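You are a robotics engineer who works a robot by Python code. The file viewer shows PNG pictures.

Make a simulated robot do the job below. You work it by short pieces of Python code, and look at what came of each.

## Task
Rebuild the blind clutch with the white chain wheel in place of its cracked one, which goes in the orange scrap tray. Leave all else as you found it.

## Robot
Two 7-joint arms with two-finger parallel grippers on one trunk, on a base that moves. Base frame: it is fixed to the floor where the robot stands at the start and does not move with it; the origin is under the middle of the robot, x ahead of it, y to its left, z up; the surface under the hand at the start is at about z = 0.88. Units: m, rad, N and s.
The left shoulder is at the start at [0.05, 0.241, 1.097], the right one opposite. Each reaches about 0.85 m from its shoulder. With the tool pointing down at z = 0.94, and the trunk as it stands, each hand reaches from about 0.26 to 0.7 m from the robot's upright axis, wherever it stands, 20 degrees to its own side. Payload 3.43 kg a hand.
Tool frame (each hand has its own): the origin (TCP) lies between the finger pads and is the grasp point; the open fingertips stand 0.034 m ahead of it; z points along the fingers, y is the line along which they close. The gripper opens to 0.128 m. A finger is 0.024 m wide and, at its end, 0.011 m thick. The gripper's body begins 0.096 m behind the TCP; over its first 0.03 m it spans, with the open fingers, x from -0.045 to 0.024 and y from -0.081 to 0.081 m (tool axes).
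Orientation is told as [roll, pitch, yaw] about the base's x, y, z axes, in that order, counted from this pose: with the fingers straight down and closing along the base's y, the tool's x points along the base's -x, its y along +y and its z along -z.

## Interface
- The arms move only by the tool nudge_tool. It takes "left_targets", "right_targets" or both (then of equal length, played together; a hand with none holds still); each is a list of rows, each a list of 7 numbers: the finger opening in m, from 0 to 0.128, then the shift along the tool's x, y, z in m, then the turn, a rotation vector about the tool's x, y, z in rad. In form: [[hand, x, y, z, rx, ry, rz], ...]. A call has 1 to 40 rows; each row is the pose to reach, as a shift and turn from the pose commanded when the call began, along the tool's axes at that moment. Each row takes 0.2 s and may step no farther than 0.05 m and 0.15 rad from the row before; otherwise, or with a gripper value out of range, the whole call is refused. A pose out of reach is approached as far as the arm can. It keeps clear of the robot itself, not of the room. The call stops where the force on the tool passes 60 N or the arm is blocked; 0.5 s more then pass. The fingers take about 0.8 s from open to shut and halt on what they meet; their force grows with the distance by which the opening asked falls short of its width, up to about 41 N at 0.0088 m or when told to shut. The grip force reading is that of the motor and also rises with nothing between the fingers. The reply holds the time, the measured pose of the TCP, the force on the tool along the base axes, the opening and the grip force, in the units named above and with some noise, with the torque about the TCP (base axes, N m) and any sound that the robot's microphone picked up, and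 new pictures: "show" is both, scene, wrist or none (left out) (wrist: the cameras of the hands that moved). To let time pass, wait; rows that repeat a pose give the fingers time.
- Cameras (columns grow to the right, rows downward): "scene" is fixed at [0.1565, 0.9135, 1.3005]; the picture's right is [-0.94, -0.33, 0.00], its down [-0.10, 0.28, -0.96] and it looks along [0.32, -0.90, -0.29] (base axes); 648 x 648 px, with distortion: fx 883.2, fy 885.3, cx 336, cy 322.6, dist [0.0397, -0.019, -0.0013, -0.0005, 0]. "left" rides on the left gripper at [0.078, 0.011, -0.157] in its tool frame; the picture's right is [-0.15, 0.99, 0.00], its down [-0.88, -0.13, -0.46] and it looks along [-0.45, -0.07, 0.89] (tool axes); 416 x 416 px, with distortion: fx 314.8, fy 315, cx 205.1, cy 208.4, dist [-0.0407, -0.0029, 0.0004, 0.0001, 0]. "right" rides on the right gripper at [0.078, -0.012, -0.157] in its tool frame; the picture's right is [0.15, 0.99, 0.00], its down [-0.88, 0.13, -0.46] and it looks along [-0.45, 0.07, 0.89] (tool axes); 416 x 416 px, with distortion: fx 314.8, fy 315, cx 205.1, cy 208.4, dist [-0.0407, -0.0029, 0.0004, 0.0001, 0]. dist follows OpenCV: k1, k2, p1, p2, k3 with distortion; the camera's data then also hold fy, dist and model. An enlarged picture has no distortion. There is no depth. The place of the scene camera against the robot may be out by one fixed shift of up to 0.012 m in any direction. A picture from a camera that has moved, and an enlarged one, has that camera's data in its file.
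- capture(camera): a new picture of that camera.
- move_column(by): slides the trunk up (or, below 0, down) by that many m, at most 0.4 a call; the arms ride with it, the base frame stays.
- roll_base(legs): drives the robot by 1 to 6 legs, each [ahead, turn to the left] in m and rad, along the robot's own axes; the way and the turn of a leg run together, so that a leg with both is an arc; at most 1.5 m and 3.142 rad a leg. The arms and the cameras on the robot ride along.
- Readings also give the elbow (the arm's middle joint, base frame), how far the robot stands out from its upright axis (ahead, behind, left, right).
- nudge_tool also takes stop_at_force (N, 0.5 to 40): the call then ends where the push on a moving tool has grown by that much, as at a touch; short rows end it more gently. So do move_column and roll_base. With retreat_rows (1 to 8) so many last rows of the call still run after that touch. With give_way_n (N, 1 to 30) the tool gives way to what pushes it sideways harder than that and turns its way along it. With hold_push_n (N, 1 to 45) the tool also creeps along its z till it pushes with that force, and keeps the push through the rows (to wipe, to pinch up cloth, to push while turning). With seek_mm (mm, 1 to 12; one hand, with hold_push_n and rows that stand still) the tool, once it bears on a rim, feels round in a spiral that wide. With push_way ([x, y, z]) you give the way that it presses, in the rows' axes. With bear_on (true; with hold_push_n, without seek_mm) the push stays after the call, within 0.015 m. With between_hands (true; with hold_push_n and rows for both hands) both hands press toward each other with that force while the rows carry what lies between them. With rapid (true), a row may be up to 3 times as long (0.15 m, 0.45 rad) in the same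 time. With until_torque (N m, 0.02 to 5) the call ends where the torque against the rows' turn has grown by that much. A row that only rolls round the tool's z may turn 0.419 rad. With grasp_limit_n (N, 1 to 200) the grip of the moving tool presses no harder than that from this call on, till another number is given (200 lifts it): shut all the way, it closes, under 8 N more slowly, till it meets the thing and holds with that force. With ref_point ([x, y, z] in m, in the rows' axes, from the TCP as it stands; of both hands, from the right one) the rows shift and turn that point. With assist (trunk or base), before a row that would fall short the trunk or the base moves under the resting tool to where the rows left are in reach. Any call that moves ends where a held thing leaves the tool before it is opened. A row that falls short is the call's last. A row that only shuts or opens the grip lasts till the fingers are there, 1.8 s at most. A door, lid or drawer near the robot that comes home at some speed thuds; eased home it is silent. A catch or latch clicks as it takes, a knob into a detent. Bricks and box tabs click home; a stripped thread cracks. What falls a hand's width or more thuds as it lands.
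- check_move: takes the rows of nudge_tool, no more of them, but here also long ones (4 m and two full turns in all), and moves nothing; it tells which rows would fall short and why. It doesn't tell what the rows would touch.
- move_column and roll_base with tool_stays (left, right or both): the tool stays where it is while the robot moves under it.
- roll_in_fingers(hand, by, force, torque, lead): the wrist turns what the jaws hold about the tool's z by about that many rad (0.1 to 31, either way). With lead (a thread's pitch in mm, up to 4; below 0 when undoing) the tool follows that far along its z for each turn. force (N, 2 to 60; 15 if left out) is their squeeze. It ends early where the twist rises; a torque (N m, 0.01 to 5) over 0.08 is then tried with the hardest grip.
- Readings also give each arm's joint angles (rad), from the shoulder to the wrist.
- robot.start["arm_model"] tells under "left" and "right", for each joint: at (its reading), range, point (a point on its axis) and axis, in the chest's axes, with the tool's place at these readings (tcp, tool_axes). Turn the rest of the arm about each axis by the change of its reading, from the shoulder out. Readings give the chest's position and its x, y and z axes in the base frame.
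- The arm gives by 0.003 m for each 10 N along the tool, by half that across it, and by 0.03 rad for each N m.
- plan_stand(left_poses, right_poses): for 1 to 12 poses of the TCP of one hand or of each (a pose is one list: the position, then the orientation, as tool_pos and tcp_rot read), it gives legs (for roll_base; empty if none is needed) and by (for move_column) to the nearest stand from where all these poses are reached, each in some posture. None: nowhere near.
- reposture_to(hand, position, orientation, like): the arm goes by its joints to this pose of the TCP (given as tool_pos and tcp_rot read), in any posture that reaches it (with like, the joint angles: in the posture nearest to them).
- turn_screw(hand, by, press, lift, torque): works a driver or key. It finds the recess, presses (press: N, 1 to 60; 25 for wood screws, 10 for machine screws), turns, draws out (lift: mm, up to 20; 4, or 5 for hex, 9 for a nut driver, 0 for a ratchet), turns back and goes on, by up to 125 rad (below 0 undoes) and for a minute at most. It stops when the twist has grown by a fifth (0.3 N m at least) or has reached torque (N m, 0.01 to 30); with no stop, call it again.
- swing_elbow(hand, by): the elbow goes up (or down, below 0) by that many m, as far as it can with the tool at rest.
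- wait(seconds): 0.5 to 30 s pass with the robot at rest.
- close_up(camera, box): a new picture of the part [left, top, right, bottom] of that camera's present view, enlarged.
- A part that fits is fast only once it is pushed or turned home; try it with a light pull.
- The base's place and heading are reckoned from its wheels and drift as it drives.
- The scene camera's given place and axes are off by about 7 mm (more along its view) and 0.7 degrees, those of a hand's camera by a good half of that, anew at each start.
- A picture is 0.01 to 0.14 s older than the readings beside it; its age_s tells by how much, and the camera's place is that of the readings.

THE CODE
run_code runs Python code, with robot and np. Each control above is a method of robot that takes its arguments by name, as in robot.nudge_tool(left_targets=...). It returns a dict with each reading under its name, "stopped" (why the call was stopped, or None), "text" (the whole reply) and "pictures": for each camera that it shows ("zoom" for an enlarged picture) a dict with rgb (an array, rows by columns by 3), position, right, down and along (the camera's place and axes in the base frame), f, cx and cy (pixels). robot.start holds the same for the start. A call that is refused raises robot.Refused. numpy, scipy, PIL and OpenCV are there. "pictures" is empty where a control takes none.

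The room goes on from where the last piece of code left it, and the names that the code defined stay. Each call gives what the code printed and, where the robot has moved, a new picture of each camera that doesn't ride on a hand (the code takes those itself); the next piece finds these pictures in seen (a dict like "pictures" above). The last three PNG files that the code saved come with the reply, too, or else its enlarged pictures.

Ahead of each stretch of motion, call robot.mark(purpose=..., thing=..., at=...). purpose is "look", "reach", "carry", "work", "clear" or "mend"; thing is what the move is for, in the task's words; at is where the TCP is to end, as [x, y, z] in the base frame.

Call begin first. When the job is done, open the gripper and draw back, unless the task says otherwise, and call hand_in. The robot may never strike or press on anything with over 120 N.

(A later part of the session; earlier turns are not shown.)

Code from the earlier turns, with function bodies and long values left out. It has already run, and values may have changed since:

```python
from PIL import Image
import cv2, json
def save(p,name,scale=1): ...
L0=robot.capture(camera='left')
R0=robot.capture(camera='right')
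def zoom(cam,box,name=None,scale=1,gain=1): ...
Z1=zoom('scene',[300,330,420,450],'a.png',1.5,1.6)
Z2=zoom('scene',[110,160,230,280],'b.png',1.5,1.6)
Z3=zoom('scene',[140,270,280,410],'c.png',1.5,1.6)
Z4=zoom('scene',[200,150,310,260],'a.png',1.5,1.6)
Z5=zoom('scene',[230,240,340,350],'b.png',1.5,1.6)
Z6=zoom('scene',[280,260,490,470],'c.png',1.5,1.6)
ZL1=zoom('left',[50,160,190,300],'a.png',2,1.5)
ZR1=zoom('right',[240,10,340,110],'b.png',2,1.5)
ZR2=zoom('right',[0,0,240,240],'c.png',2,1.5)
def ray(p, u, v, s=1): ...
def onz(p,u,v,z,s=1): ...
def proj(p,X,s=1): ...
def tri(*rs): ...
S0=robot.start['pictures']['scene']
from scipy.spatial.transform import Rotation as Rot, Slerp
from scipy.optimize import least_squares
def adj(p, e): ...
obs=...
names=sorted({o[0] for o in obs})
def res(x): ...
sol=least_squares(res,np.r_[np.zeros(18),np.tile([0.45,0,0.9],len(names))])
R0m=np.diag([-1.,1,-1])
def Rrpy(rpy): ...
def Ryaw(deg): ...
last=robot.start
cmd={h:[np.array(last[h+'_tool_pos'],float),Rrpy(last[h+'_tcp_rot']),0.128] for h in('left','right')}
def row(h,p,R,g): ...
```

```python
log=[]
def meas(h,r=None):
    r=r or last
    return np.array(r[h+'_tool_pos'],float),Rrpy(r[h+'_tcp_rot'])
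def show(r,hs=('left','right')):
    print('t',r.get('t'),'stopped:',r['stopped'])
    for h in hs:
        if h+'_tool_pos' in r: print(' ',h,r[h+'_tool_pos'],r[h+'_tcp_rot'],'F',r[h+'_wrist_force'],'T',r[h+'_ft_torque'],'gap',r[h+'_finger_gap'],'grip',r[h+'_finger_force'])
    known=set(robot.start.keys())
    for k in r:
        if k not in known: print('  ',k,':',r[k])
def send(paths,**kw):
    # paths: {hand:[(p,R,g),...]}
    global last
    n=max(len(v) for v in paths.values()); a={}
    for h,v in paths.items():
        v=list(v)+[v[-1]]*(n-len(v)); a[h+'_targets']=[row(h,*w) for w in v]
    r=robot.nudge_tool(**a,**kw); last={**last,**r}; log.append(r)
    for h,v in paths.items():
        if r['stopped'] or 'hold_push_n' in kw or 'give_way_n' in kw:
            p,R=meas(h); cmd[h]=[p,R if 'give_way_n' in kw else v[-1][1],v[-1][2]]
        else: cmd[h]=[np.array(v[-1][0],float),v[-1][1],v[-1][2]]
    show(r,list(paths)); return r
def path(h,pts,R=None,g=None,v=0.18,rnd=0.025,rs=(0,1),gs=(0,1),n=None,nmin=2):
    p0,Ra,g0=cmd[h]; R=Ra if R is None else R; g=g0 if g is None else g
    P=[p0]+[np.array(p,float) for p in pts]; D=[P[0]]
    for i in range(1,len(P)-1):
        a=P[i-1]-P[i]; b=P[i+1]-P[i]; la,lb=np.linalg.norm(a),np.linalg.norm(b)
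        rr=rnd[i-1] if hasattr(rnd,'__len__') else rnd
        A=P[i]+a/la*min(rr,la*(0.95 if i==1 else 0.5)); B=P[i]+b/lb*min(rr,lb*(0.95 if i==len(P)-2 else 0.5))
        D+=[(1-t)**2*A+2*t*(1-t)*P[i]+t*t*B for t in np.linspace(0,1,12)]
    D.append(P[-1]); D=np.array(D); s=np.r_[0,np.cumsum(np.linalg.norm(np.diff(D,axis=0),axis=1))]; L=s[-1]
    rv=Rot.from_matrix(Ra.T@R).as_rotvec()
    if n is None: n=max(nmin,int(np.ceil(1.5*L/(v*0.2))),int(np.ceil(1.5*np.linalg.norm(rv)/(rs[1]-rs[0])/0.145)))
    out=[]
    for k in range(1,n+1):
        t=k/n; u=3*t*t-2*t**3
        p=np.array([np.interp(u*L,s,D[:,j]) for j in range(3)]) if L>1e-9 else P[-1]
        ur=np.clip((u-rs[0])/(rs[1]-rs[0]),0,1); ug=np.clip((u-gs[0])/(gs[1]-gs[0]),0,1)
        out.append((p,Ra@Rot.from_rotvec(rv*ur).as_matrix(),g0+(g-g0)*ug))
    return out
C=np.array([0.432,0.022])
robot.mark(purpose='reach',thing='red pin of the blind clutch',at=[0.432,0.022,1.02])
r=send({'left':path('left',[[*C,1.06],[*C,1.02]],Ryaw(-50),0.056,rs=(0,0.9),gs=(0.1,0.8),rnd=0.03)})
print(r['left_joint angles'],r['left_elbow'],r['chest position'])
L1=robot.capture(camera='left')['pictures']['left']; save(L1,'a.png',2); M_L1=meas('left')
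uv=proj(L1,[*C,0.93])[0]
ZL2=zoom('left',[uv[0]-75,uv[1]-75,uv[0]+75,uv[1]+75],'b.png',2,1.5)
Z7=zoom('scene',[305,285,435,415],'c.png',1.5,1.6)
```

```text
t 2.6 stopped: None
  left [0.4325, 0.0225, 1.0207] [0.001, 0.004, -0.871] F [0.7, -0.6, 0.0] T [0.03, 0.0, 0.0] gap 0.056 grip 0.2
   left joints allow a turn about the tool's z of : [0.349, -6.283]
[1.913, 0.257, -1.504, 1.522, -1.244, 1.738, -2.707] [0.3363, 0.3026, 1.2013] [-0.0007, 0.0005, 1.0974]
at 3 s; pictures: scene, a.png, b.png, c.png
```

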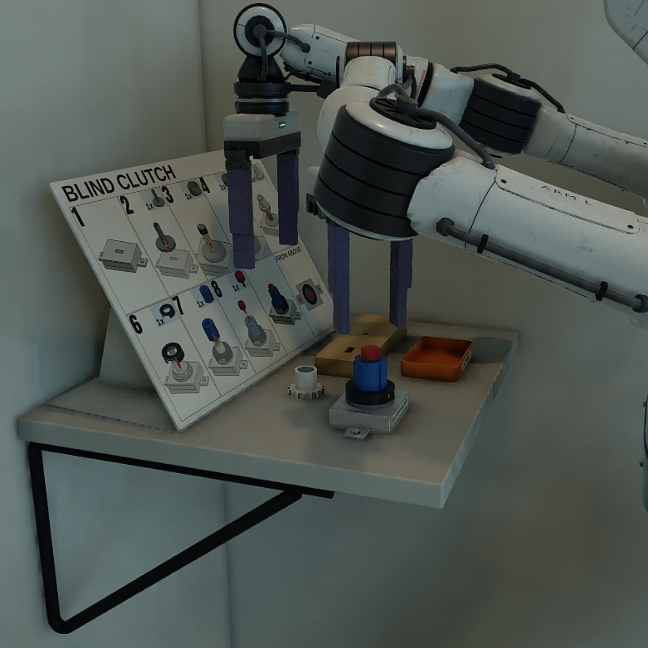

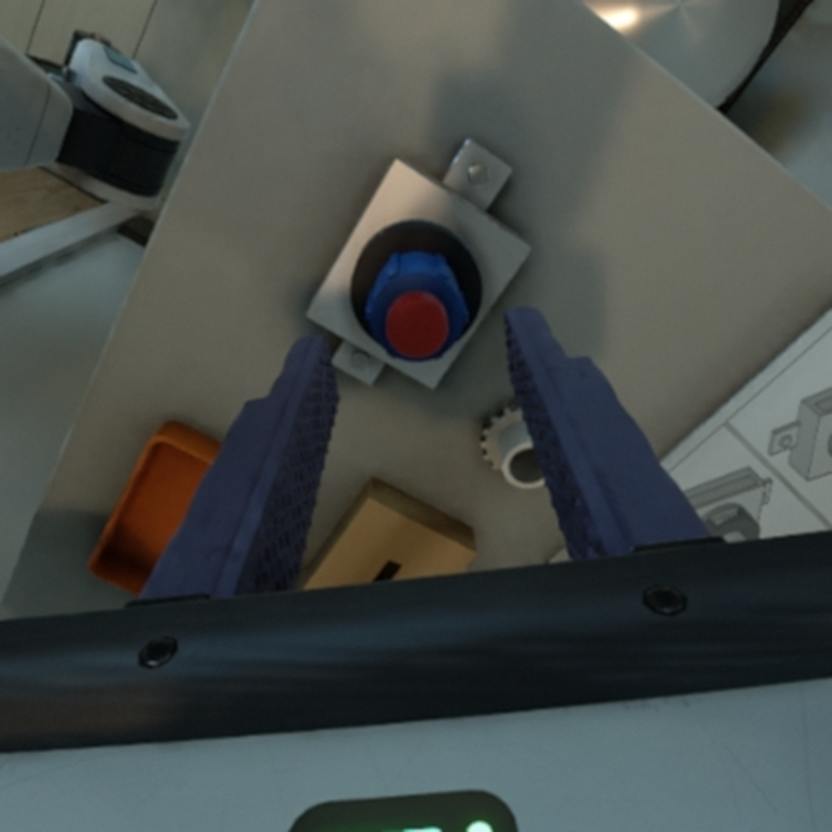

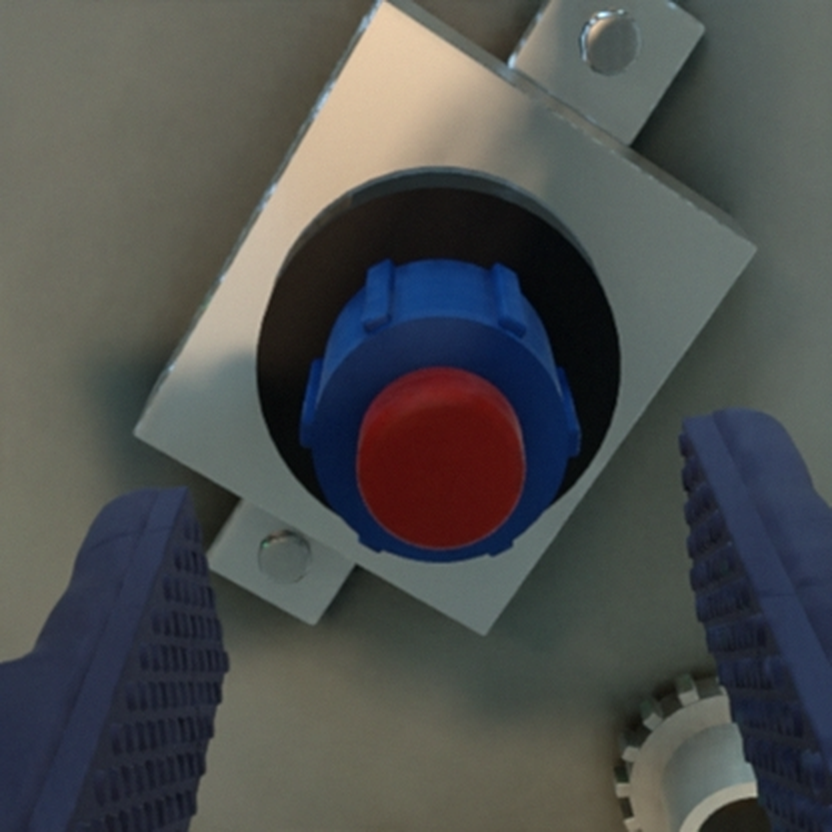

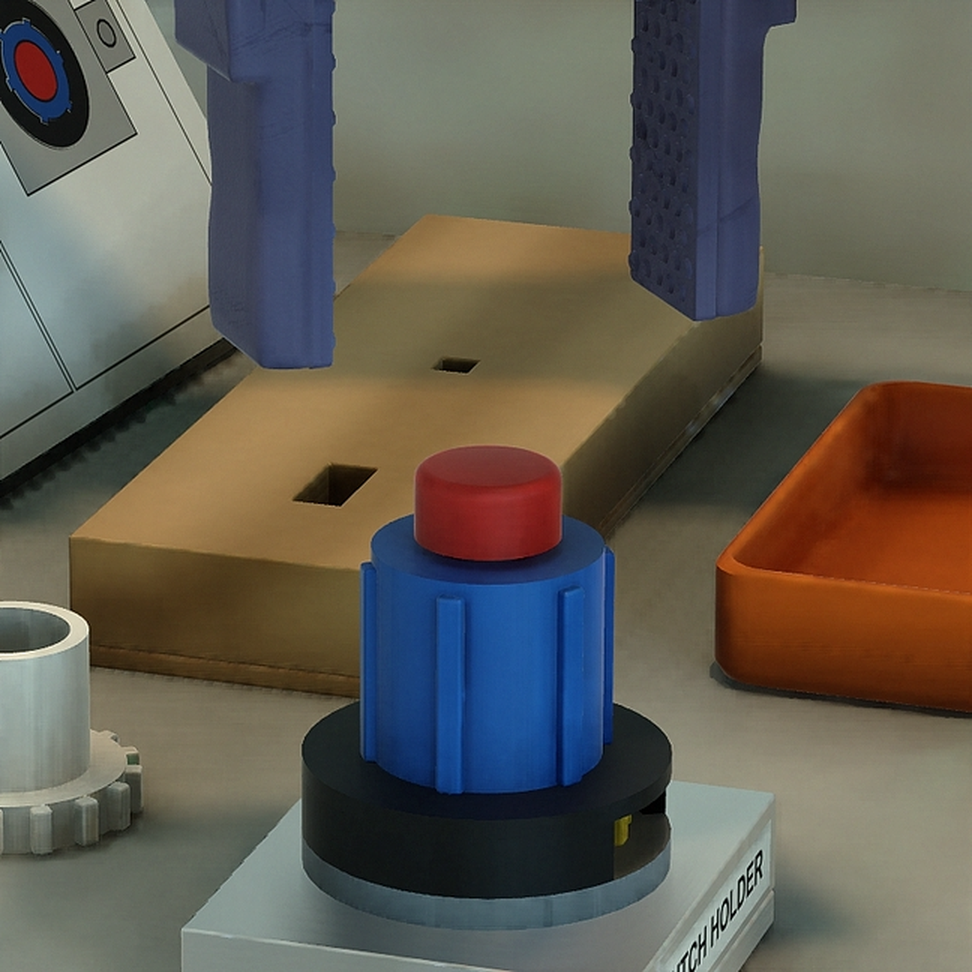

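```python
M_L0=meas('left',robot.start); M_R0=meas('right',robot.start)
for p in(ZL1,L0['pictures']['left']): p['M']=M_L0;p['c']='L'
for p in(ZR1,ZR2,R0['pictures']['right']): p['M']=M_R0;p['c']='R'
for p in(ZL2,L1): p['M']=M_L1;p['c']='L'
for p in(Z1,Z2,Z3,Z4,Z5,Z6,Z7,S0): p['c']='S'
def cal(p,E_=None):
    e=(E_ or E)[p['c']]
    if p['c']=='S': return adj(p,e)
    R=p['M'][1]; return adj(p,np.r_[R@e[:3],R@e[3:]])
obs=[(o[0],)+o[2:] for o in obs]
obs+=[('sc',ZL2,608,44,2),('h1',ZL2,383,-1,2),('h2',ZL2,756,249,2),('h3',ZL2,135,434,2),('h4',ZL2,483,635,2),('red',ZL2,441,470,2),('red',Z7,488,471,1.5),('red',Z1,569,146,1.5),
 ('b1',L1,477,551,2),('b3',L1,371,483,2),('blue',ZL2,440,440,2),('blue',Z7,488,547,1.5),('sc2',ZL2,284,558,2)]
# finger observations: picture, tool pose, sign x, y offset, u,v,s
fobs=[(ZL2,M_L1,1,-0.028,190,488,2),(ZL2,M_L1,-1,-0.028,226,662,2),(ZL2,M_L1,1,0.028,685,418,2),(ZL2,M_L1,-1,0.028,692,590,2),
(ZL1,M_L0,1,-0.064,353,93,2),(ZL1,M_L0,-1,-0.064,408,282,2),(Z7,M_L1,1,0.028,332,367,1.5),(Z7,M_L1,1,-0.028,697,321,1.5),(Z7,M_L1,-1,-0.028,633,277,1.5),
(Z4,M_R0,1,-0.064,838,840,1.5),(Z4,M_R0,-1,-0.064,699,830,1.5),(ZR2,M_R0,1,-0.064,360,531,2),(ZR2,M_R0,-1,-0.064,361,645,2)]
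def solve(verbose=True):
    global E,P,FT
    names=sorted({o[0] for o in obs})
    def res(x,det=False):
        E_=dict(S=x[:6],L=x[6:12],R=x[12:18]);fw,fz,fy=x[18:21];P=dict(zip(names,x[21:].reshape(-1,3)));r=[]
        for n,p,u,v,s in obs:
            d=proj(cal(p,E_),P[n],s)[0]-[u,v]; r+=list(d/2.5)
            if det: print(n,p['c'],d.round(1),end='; ')
        for p,M,sx,y,u,v,s in fobs:
            d=proj(cal(p,E_),M[0]+M[1]@[sx*(0.012+fw),y+np.sign(y)*fy,0.034+fz],s)[0]-[u,v]; r+=list(d/3)
            if det: print('f',p['c'],d.round(1),end='; ')
        r+=list(x[:3]/0.008)+list(x[3:6]/0.008)+list(x[6:9]/0.0025)+list(x[9:12]/0.0045)+list(x[12:15]/0.0025)+list(x[15:18]/0.0045)+list(x[18:21]/0.0005)
        r+=[(P['h1'][2]-P[k][2])/2e-4 for k in('h2','h3','h4')]+[(P['sq'][2]-P[k][2])/3e-4 for k in('sl','b1','b2','b3')]+[(P['sc'][2]-P['sc2'][2])/2e-4]
        r+=list((P['h1']+P['h4']-P['h2']-P['h3'])[:2]/3e-4)
        c=(P['h1']+P['h2']+P['h3']+P['h4'])/4
        r+=list((P['red']-c)[:2]/6e-4)+list((P['blue']-c)[:2]/6e-4)+list(((P['sc']+P['sc2'])/2-c)[:2]/3e-4)
        return np.array(r)
    sol=least_squares(res,np.r_[np.zeros(21),np.tile([0.45,0,0.9],len(names))]); x=sol.x
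    E=dict(S=x[:6],L=x[6:12],R=x[12:18]);P=dict(zip(names,x[21:].reshape(-1,3)));FT=x[18:21]
    if verbose: res(x,True); print('\n',sol.cost,E,FT); [print(k,v) for k,v in P.items()]
solve()
def circ(c,r,z,n=90): 
    a=np.linspace(0,2*np.pi,n); return np.stack([c[0]+r*np.cos(a),c[1]+r*np.sin(a),np.full(n,z)],1)
def overlay(p,curves,name,s=1.5,gain=1.5):
    im=np.clip(np.asarray(p['rgb']).astype(float)*gain,0,255).astype(np.uint8); im=cv2.resize(im,None,fx=s,fy=s,interpolation=cv2.INTER_CUBIC)
    for cu in curves:
        for u,v in proj(cal(p),cu,s): cv2.circle(im,(int(round(u*16)),int(round(v*16))),16,(0,255,0),-1,cv2.LINE_AA,4)
    Image.fromarray(im).save(name)
C=P['red'][:2].copy()
q=cal(Z1); dirc=(q['position'][:2]-C); dirc/=np.linalg.norm(dirc)
def zat(p,xy,v,s):
    zs=np.linspace(0.85,1.1,2501); vs=proj(cal(p),np.c_[np.tile(xy,(len(zs),1)),zs],s)[:,1]; return zs[np.argmin(abs(vs-v))]
dist=(np.r_[C,0.93]-q['position'])@q['along']; k=dist/(q['f']*1.5); print('mm/px',k*1e3,'dia',160*k,252*k,400*k)
for n,rad,v in(('red bottom',0.011,243),('blue top',0.0175,270),('blue bottom',0.0175,496),('black top',0.028,523),('black bottom',0.028,610),('flange bottom',0.028,644)): print(n,zat(Z1,C+dirc*rad,v,1.5))
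print('shelf',zat(Z1,P['h1'][:2],855,1.5),zat(Z1,P['h2'][:2],787,1.5))
```

```text
w L [1.3 2.3]; w R [-0.3 -0.5]; w S [1.4 1. ]; sc L [-0.1  0.4]; sc S [-0.3  0.2]; h1 L [-0.5 -0.7]; h1 S [-3.  -0.4]; h2 L [1.5 0. ]; h2 S [-0.6 -0.8]; h3 L [0.6 1.2]; h3 S [1.1 0.6]; sq R [-0.2 -0.3]; sq S [-0.3  0.3]; sl R [ 0.1 -0.6]; sl S [-0.4 -0.4]; b1 R [-0.2 -0.2]; b1 S [0.5 0.7]; b2 R [0.2 0. ]; b2 S [ 0.1 -0.6]; h2 R [1.  0.5]; sc L [-0.3  0.1]; h1 L [-2.3 -1.3]; h2 L [-2.5 -0.4]; h3 L [-0.8 -0.4]; h4 L [ 0.3 -0.5]; red L [1.6 1.1]; red S [ 0.8 -0.1]; red S [0.8 0.5]; b1 L [2.2 1.5]; b3 L [ 0. -0.]; blue L [0.9 1. ]; blue S [0.7 0.4]; sc2 L [0.2 0.4]; f L [-2.3  3.3]; f L [1.2 3.7]; f L [-3.5  0.8]; f L [4.8 9.9]; f L [-1.1 -6.4]; f L [  0.7 -13.8]; f S [ 2.4 -1. ]; f S [-0.8 -0.8]; f S [0.6 0.3]; f S [-1.1 -0.1]; f S [-0.7 -0.2]; f R [1.1 2.3]; f R [0.1 0.2]; 
 38.4909114271759 {'S': array([-0.0035,  0.0039, -0.0075,  0.0158, -0.0031,  0.0027]), 'L': array([ 0.0006, -0.0033, -0.0003, -0.0041, -0.0086,  0.0045]), 'R': array([-0.0009,  0.0031, -0.0019, -0.0012,  0.0026, -0.0028])} [-0.0005  0.0001  0.001 ]
b1 [ 0.5422 -0.0875  0.9019]
b2 [ 0.5419 -0.2869  0.9018]
b3 [ 0.4675 -0.0787  0.9019]
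blue [0.4317 0.0237 0.9511]
h1 [0.3974 0.0637 0.9002]
h2 [0.4671 0.0628 0.9002]
h3 [ 0.3969 -0.0159  0.9002]
h4 [ 0.4666 -0.0167  0.9002]
red [0.4318 0.0236 0.9633]
sc [0.4323 0.0754 0.8849]
sc2 [ 0.4316 -0.0284  0.8849]
sl [ 0.5073 -0.1274  0.9018]
sq [ 0.5073 -0.1975  0.9019]
w [ 0.5287 -0.0239  0.9091]
mm/px 0.1399967625065804 dia 0.022399482001052868 0.03527918415165827 0.05599870500263217
red bottom 0.9531000000000001
blue top 0.9516
blue bottom 0.9183
black top 0.9186
black bottom 0.9057
flange bottom 0.9007000000000001
shelf 0.8786 0.8783
at 3 s; pictures: none, as the robot has not moved
```

```python
def hz(h,X,half,name=None,gain=1.5):
    f=robot.capture(camera=h)['pictures'][h]; f['M']=meas(h); f['c']=h[0].upper()
    uv=proj(cal(f),X)[0]; uv=np.clip(np.round(uv),half,416-half)
    p=zoom(h,[uv[0]-half,uv[1]-half,uv[0]+half,uv[1]+half],name,2,gain); p['M']=meas(h); p['c']=h[0].upper(); p['full']=f
    return p
def sz(X,half,name=None,gain=1.6):
    uv=np.round(proj(cal(S0),X)[0]); p=zoom('scene',[uv[0]-half,uv[1]-half,uv[0]+half,uv[1]+half],name,1.5,gain); p['c']='S'; return p
robot.mark(purpose='reach',thing='red pin of the blind clutch',at=[*map(float,C),0.988])
r=send({'left':path('left',[[*C,0.9878]],None,0.032,v=0.06)})
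ZL3=hz('left',[*C,0.955],50,'a.png'); Z8=sz([*C,0.945],54,'b.png'); M_L3=meas('left')
```

```text
t 4.1 stopped: None
  left [0.4332, 0.024, 0.9885] [0.0, -0.002, -0.87] F [0.5, 0.1, 0.0] T [0.0, -0.02, 0.0] gap 0.032 grip 0.0
   left joints allow a turn about the tool's z of : [0.349, -6.283]
at 4 s; pictures: scene, a.png, b.png
```

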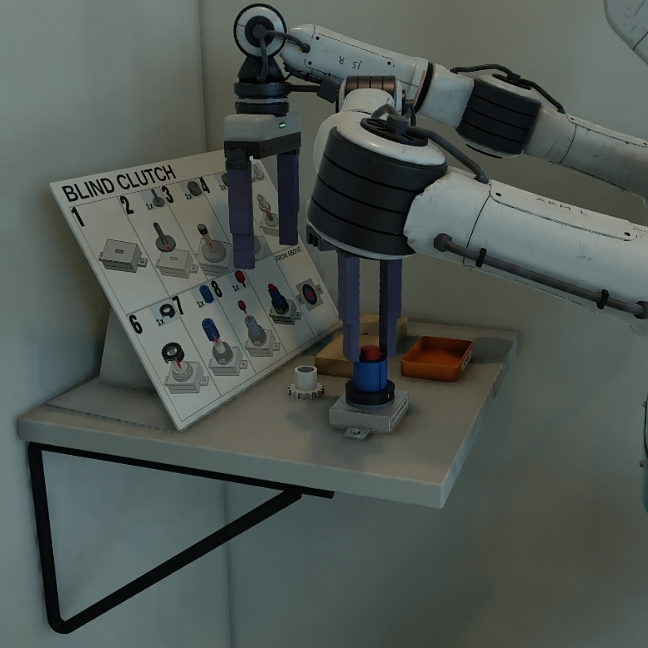

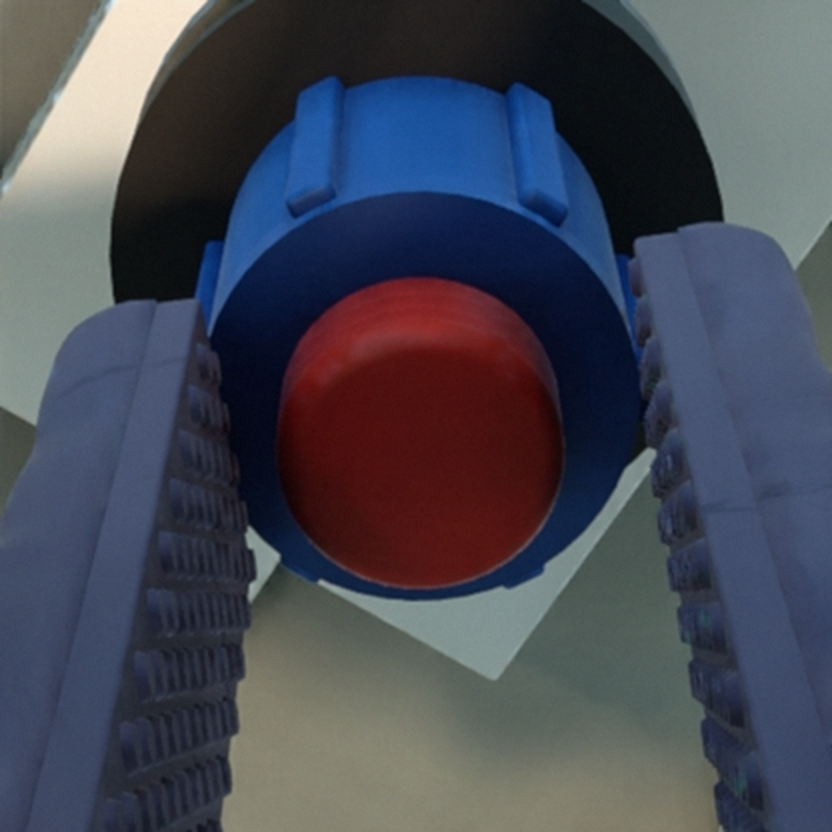

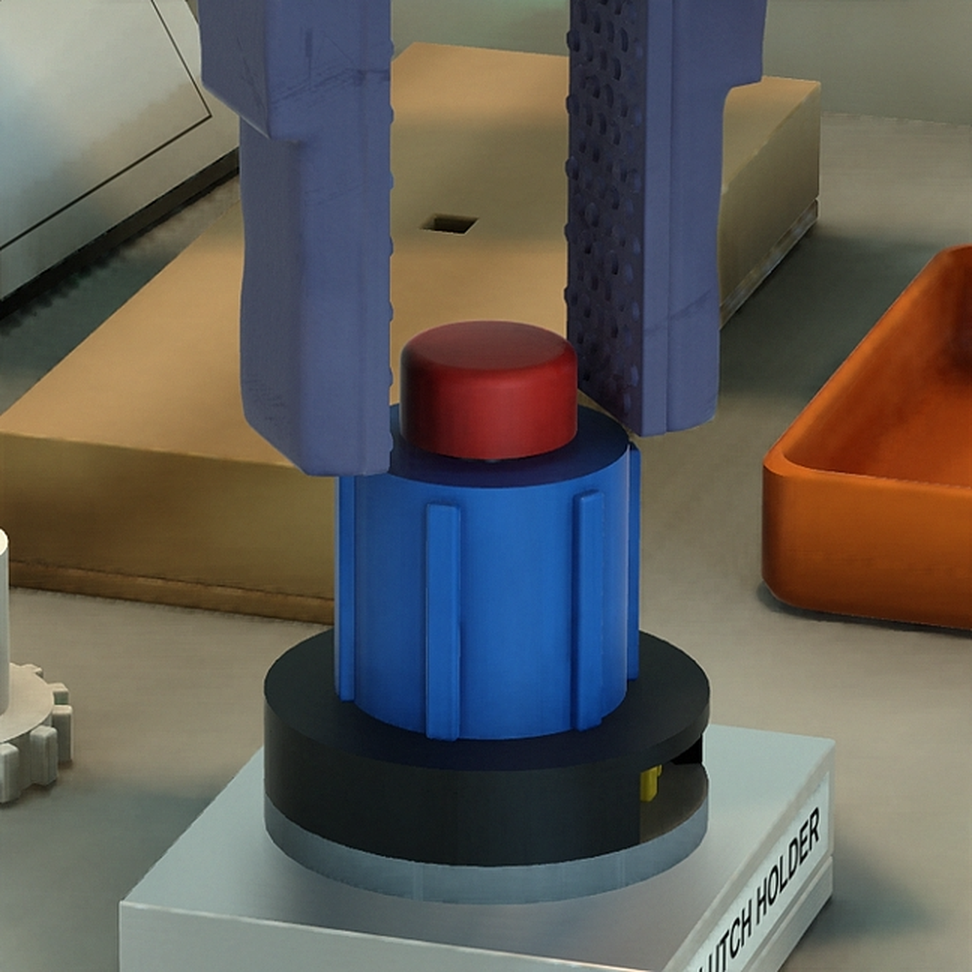

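```python
cmd['left'][0]=cmd['left'][0]+[0.0012,0.0004,0.0007]
robot.mark(purpose='reach',thing='red pin of the blind clutch',at=[*map(float,C),0.988])
RL=Ryaw(-50)
r=send({'left':[([*C,0.9878],RL,0.028),([*C,0.9878],RL,0.0)]})
M_pin=meas('left')
ZL4=hz('left',[*C,0.955],50); Z9=sz([*C,0.945],54,'a.png')
robot.mark(purpose='work',thing='red pin of the blind clutch',at=[*map(float,C),0.995])
r=send({'left':[([*C,0.9878+0.001*k],RL,0.0) for k in range(1,8)]},stop_at_force=22)
print(r['text'])
Z10=sz([*C,0.945],54,'b.png')
```

```text
t 4.8 stopped: None
  left [0.4318, 0.0233, 0.9875] [0.0, -0.002, -0.87] F [-0.8, -1.1, 0.4] T [0.02, 0.04, 0.0] gap 0.0205 grip 41.1
   left joints allow a turn about the tool's z of : [0.349, -6.283]
t 6.6 stopped: None
  left [0.4318, 0.023, 0.9948] [0.0, -0.002, -0.87] F [-1.0, 0.3, -2.5] T [-0.01, 0.01, 0.02] gap 0.0205 grip 41.3
   left joints allow a turn about the tool's z of : [0.349, -6.283]
t: 6.6
left_tool_pos: [0.4318, 0.023, 0.9948]
left_tcp_rot: [0.0, -0.002, -0.87]
left_wrist_force: [-1.0, 0.3, -2.5]
left_ft_torque: [-0.01, 0.01, 0.02]
left_finger_gap: 0.0205
left_finger_force: 41.3
left_joint angles: [1.883, 0.281, -1.539, 1.578, -1.269, 1.679, -2.691]
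left_elbow: [0.3405, 0.3087, 1.1944]
right_tool_pos: [0.6093, -0.0989, 1.0629]
right_tcp_rot: [0.0, 0.0, -0.002]
right_wrist_force: [-0.8, -0.5, 0.4]
right_ft_torque: [-0.03, 0.0, -0.01]
right_finger_gap: 0.1283
right_finger_force: 0.2
right_joint angles: [1.915, -0.108, -1.545, 0.258, -1.468, 1.897, -2.752]
right_elbow: [0.3349, -0.1886, 1.2014]
left joints allow a turn about the tool's z of: [0.349, -6.283]
trunk travel left (down, up): [-0.269, 0.132]
robot x, y, heading: [-0.0022, 0.0001, 0.001]
stands out: [0.653, 0.28, 0.363, 0.297]
chest position: [-0.0006, 0.0005, 1.097]
chest axes: [[1.0, 0.0, -0.0001], [0.0, 1.0, 0.0], [0.0001, 0.0, 1.0]]
at 7 s; pictures: scene, a.png, b.png
```

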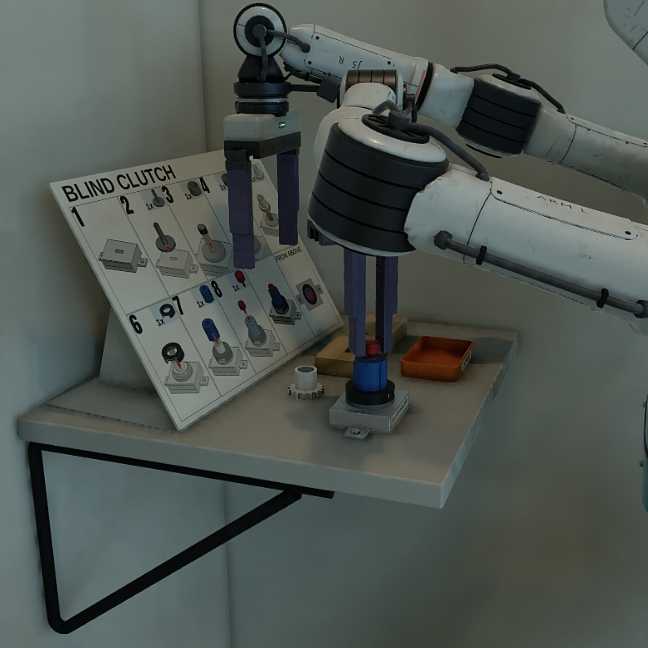

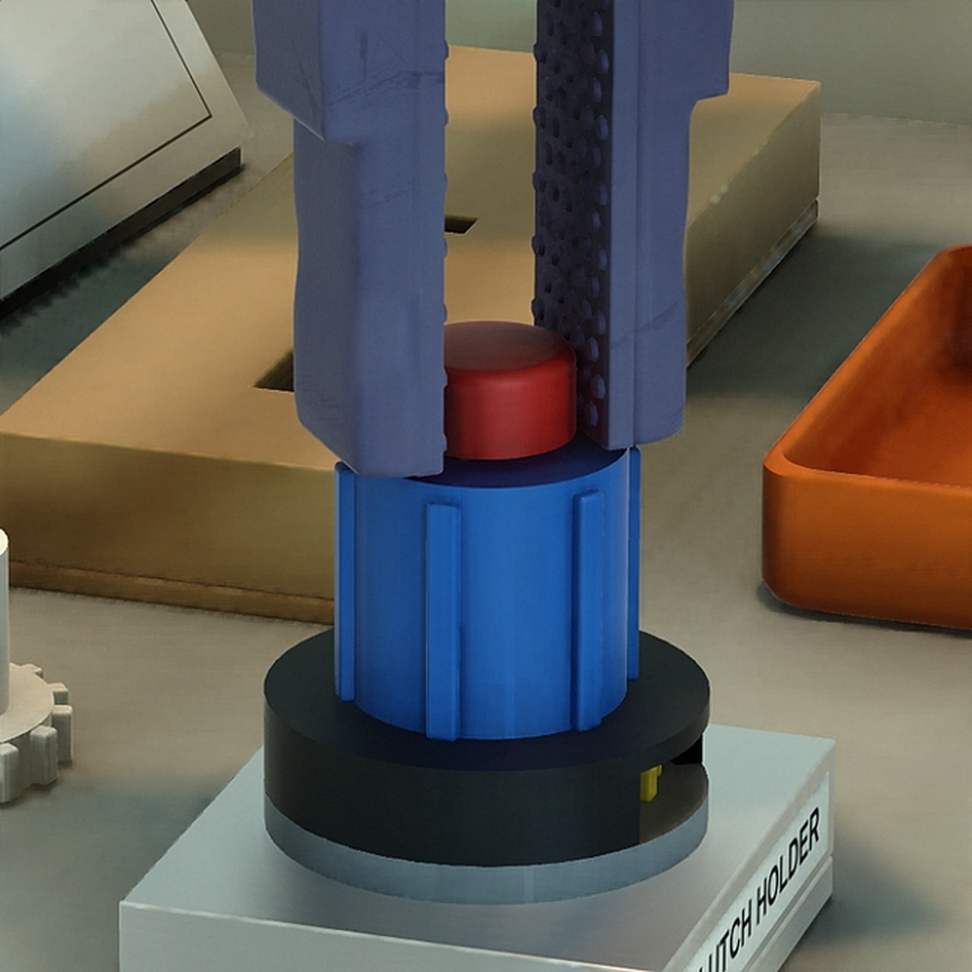

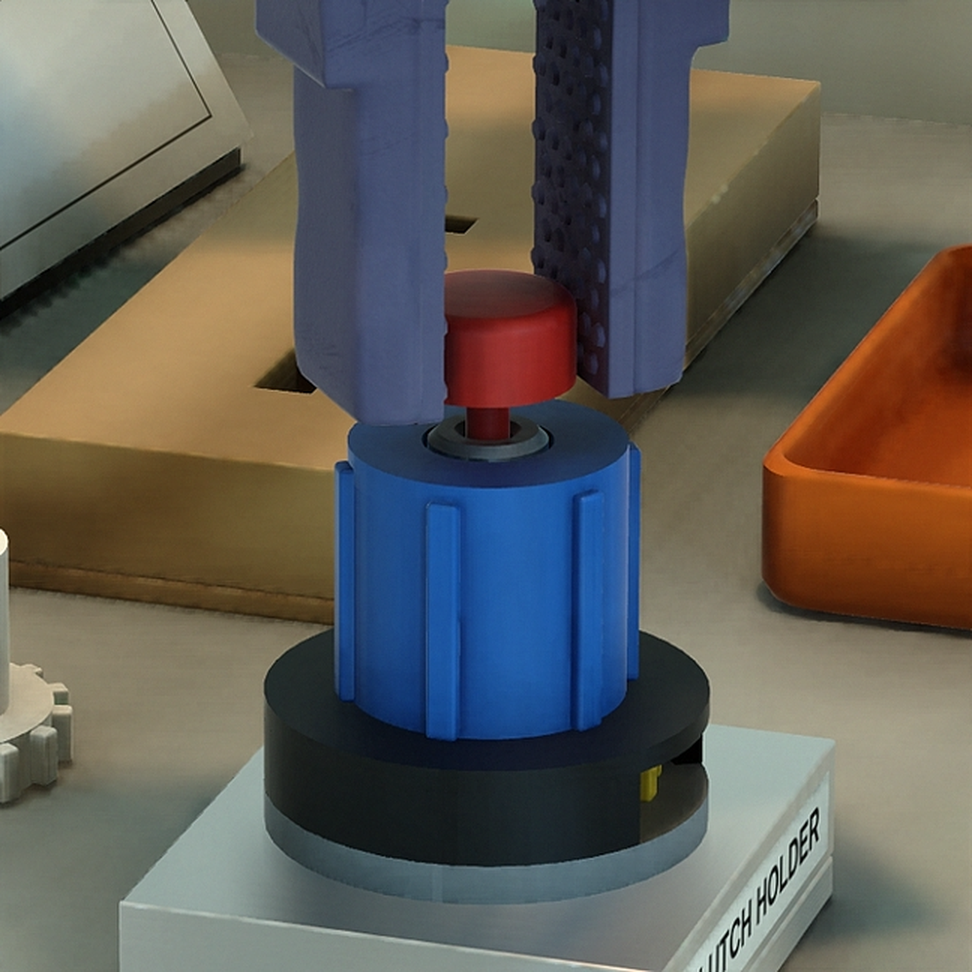

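```python
PARK=[0.48,0.225,1.08]
robot.mark(purpose='carry',thing='red pin of the blind clutch',at=PARK)
pre=[([*C,z],RL,0.0) for z in(0.997,1.001,1.006,1.012)]
c0=list(cmd['left']); cmd['left']=[np.array([*C,1.012]),RL,0.0]
pp=path('left',[[*C,1.065],PARK],rnd=0.035); cmd['left']=c0
r=send({'left':pre+pp})
print(r['left_elbow'])
robot.mark(purpose='reach',thing='blue drum of the blind clutch',at=[*map(float,C),1.005])
RR=Ryaw(0)
r=send({'right':path('right',[[*C,1.05],[*C,1.005]],RR,0.06,rnd=0.035,gs=(0.1,0.8))})
print(r['right_joint angles'],r['right_elbow'])
ZR3=hz('right',[*C,0.93],75,'a.png'); M_R3=meas('right'); Z11=sz([*C,0.955],60,'b.png'); ZL5=hz('left',np.array(PARK)-[0,0,0.035],50,'c.png')
```

```text
t 9.5 stopped: None
  left [0.4683, 0.1813, 1.0773] [0.001, 0.002, -0.869] F [-0.8, -0.7, -0.1] T [0.0, 0.01, 0.03] gap 0.0205 grip 41.1
   left hand out of reach, approached as far as the arm can : row 13 (row 13: joint 6, 7 at its end (1 is at the shoulder); short by 0.025 m and 0.0 rad)
   left joints allow a turn about the tool's z of : [0.0, -6.283]
   heard : pop
[0.3071, 0.3951, 1.1808]
t 12.1 stopped: None
  right [0.4308, 0.0233, 1.0051] [-0.002, -0.002, 0.0] F [0.1, -0.2, 0.6] T [-0.02, 0.02, -0.02] gap 0.06 grip 0.1
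   right joints allow a turn about the tool's z of : [5.411, -1.222]
[1.908, 0.129, -1.539, 1.442, -1.251, 1.684, -1.806] [0.3436, -0.2609, 1.1993]
at 12 s; pictures: scene, a.png, b.png, c.png
```

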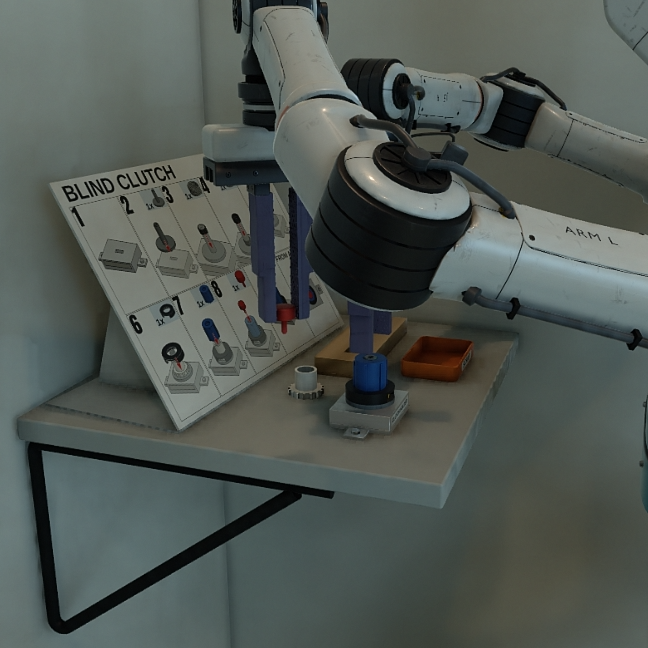

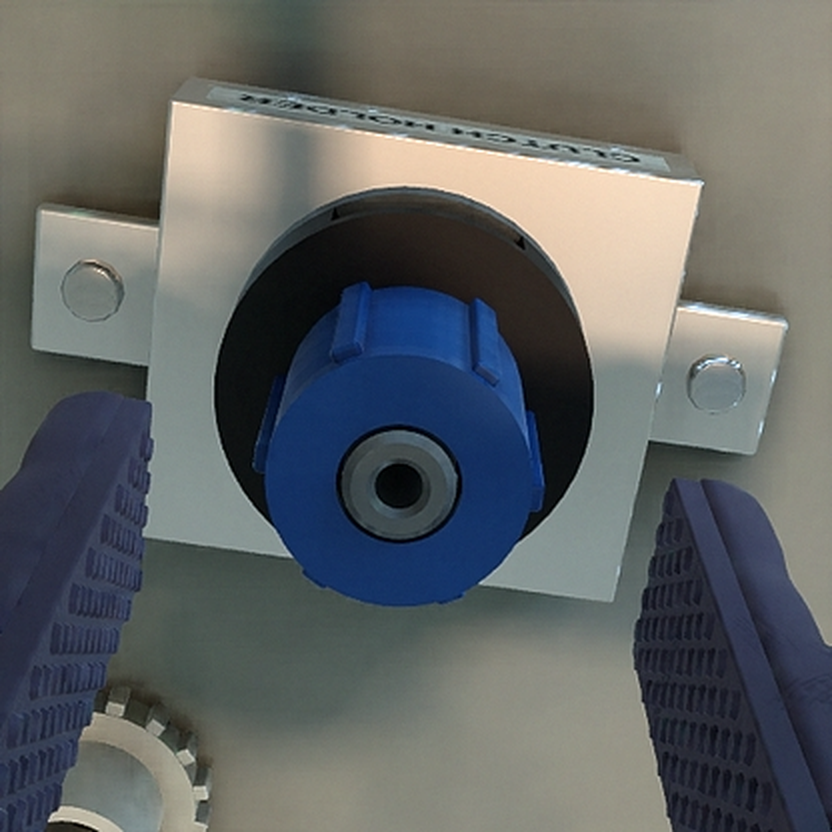

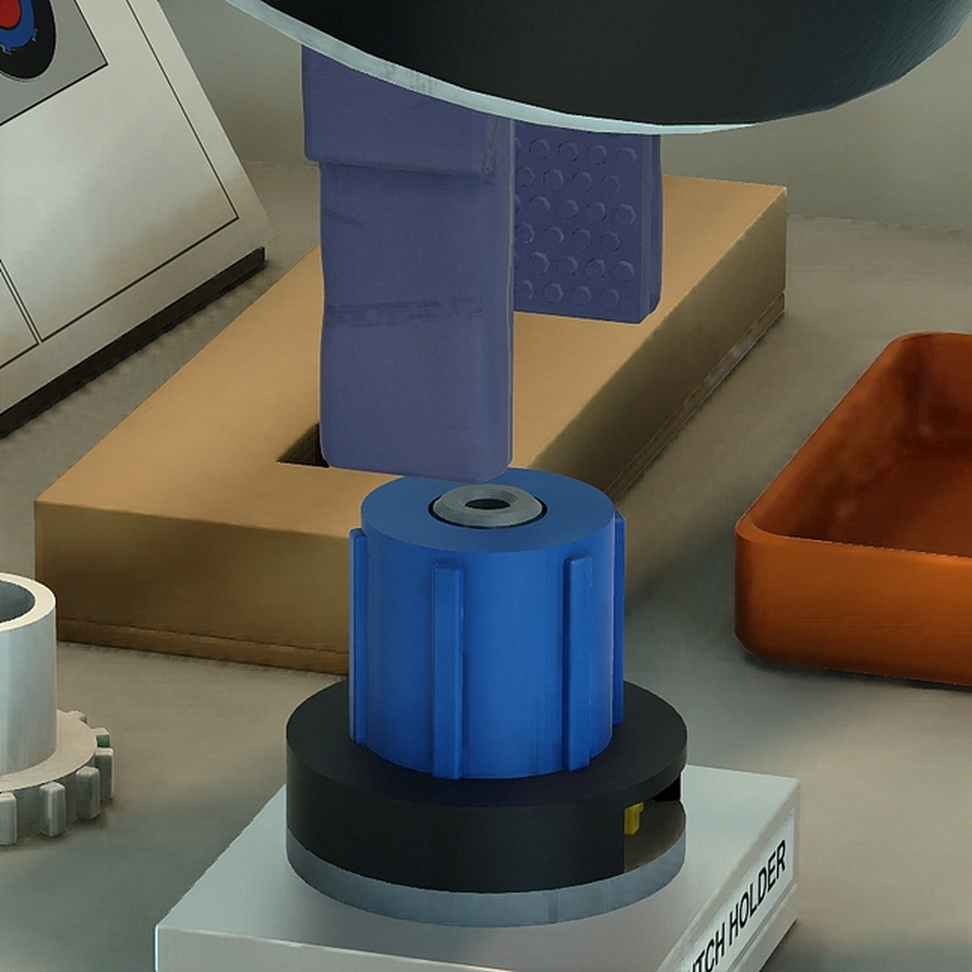

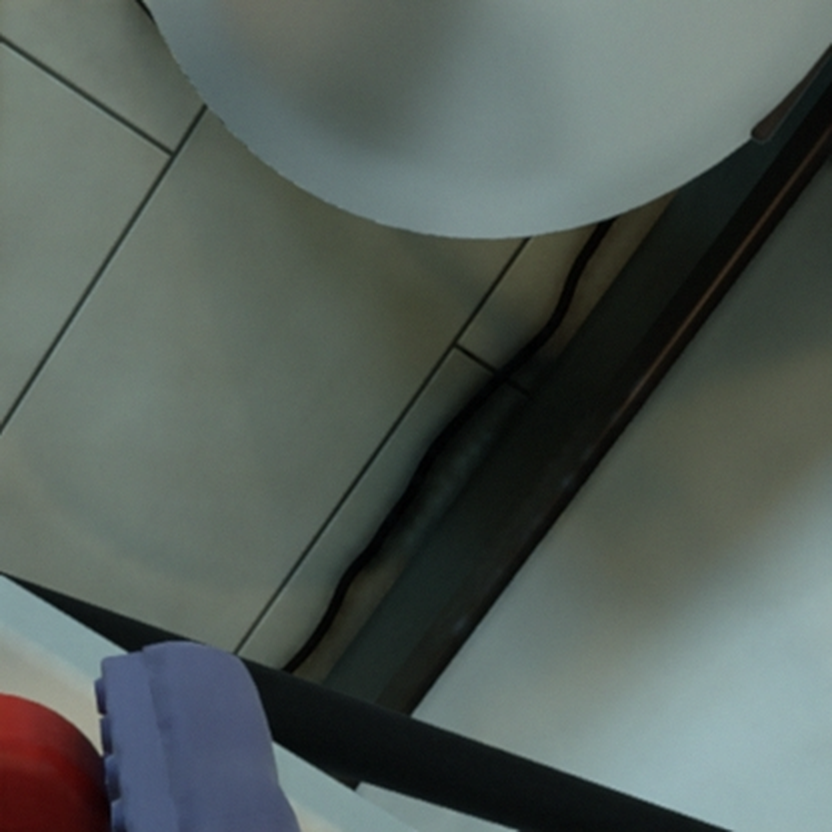

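```python
cmd['left'][0]=meas('left')[0]
obs=[o for o in obs if o[0]!='b3']+[('b3',L1,371,483,2)]
obs+=[('h3',ZR3,172,100,2),('h1',ZR3,703,183,2),('h2',ZR3,613,601,2),('sc2',ZR3,91,292,2),('sc',ZR3,718,387,2),('blue',ZR3,399,484,2),('blue',ZL3,421,403,2),('h4',ZL3,496,681,2)]
fobs=[f for i,f in enumerate(fobs) if i not in(3,5)]
fobs+=[(ZR3,M_R3,1,-0.03,151,402,2),(ZR3,M_R3,-1,-0.03,142,575,2),(ZR3,M_R3,1,0.03,673,479,2),(ZR3,M_R3,-1,0.03,636,650,2),(Z11,M_R3,1,-0.03,641,324,1.5),(Z11,M_R3,1,0.03,513,463,1.5),
(ZL3,M_L3,1,-0.016,199,299,2),(ZL3,M_L3,1,0.016,634,238,2),(Z8,M_L3,1,-0.016,643,437,1.5),(Z8,M_L3,1,0.016,389,473,1.5)]
solve()
print(robot.check_move(right_targets=[row('right',[*C,0.96],RR,0.04),row('right',[*C,1.04],RR,0.04),row('right',[0.5,-0.25,1.02],RR,0.04),row('right',[0.5,-0.25,0.94],RR,0.04),row('right',[0.53,-0.024,0.93],RR,0.04),row('right',[0.53,-0.024,1.03],RR,0.04),row('right',[*C,1.03],RR,0.075)])['text'])
save(ZL5['full'],'a.png',2); save(ZR3['full'],'b.png',2)
Z12=sz(meas('left')[0]-[0,0,0.04],54,'c.png')
q=cal(Z6)
for n,uv in dict(t1=(560,462),t2=(835,500),t3=(898,376),t4=(655,351)).items(): print(n,onz(q,*uv,0.901,1.5))
print('tray bottom',onz(q,820,566,0.879,1.5),onz(q,562,535,0.879,1.5))
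for n,uv in dict(shelfNL=(443,487),shelfFL=(18,419),shelfNR=(519,333),card=(180,431),card2=(343,327)).items(): print(n,onz(cal(S0),*uv,0.879))
print('block',onz(cal(Z11),787,185,0.9015,1.5))
```

```text
w L [1.4 0.6]; w R [-0.3  0.2]; w S [ 1.9 -0.2]; sc L [-1.5  0.2]; sc S [-0.3 -0.1]; h1 L [-3.1 -0.8]; h1 S [-1.8 -0.6]; h2 L [ 0.3 -0.9]; h2 S [-0.5 -1.1]; h3 L [-1.3  2.2]; h3 S [0.3 0.9]; sq R [-0.1  0.9]; sq S [0.7 0.6]; sl R [0.3 0.5]; sl S [ 0.4 -0.5]; b1 R [0.  0.2]; b1 S [0.9 0.2]; b2 R [0.2 0.5]; b2 S [ 0.8 -0.4]; h2 R [-1.4  1.8]; sc L [ 1.8 -0.5]; h1 L [-1.  -0.6]; h2 L [-0.5 -1.7]; h3 L [1.8 1.8]; h4 L [3.3 0.7]; red L [3.1 1.6]; red S [1.6 0. ]; red S [1.7 0.6]; b1 L [2.7 1. ]; blue L [4.2 3.3]; blue S [-0.6  0.3]; sc2 L [2.2 2.3]; b3 L [ 0. -0.]; h3 R [ 1.1 -2.3]; h1 R [ 2.9 -0.3]; h2 R [-1.7  0.3]; sc2 R [ 0.8 -2. ]; sc R [-0.5 -1.1]; blue R [ 2.  -1.5]; blue L [-2.6 -0.4]; h4 L [-2.3 -1.7]; f L [-0.6 -3.1]; f L [ 2.7 -2.6]; f L [-1.4 -5.2]; f L [ -0.2 -13.3]; f S [3.7 1.9]; f S [1.9 3.1]; f S [3.1 4.1]; f S [-2.7  0.2]; f S [-2.6 -0.1]; f R [-0.6  6.1]; f R [-1.4  2.5]; f R [ 0.5 -0.9]; f R [-4.8  5.2]; f R [ 1.5 -2.2]; f R [-0.6 -1.4]; f S [-0.2 -2.5]; f S [-2.3 -1.4]; f L [-1.   7.8]; f L [-2.7  5.1]; f S [-2.7 -1.2]; f S [-2.1 -2.7]; 
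 53.918886561354725 {'S': array([-0.0006, -0.0012, -0.0109,  0.0131, -0.001 ,  0.0025]), 'L': array([-0.0004, -0.0033, -0.    , -0.002 , -0.0081,  0.0042]), 'R': array([ 0.0005,  0.0037, -0.0026, -0.0011,  0.0006, -0.0033])} [-0.0006  0.      0.0009]
b1 [ 0.5414 -0.0869  0.9032]
b2 [ 0.5413 -0.286   0.9032]
b3 [ 0.4672 -0.0787  0.9032]
blue [0.4324 0.0229 0.9516]
h1 [0.3977 0.0628 0.9012]
h2 [0.467  0.0623 0.9012]
h3 [ 0.3975 -0.0165  0.9012]
h4 [ 0.4669 -0.0171  0.9012]
red [0.4321 0.023  0.9638]
sc [0.4324 0.0747 0.8859]
sc2 [ 0.432  -0.029   0.8859]
sl [ 0.5068 -0.1267  0.9032]
sq [ 0.5069 -0.1967  0.9032]
w [ 0.5279 -0.0234  0.9106]
every row is in reach
t1 [ 0.4348 -0.1172  0.901 ]
t2 [ 0.3567 -0.1121  0.901 ]
t3 [ 0.3606 -0.2198  0.901 ]
t4 [ 0.4338 -0.2196  0.901 ]
tray bottom [ 0.3613 -0.1184  0.879 ] [ 0.4342 -0.1185  0.879 ]
shelfNL [0.3164 0.1563 0.879 ]
shelfFL [0.8123 0.1543 0.879 ]
shelfNR [ 0.3168 -0.3416  0.879 ]
card [0.6209 0.1243 0.879 ]
card2 [ 0.5717 -0.2864  0.879 ]
block [ 0.4738 -0.2926  0.9015]
at 12 s; pictures: scene, a.png, b.png, c.png
```

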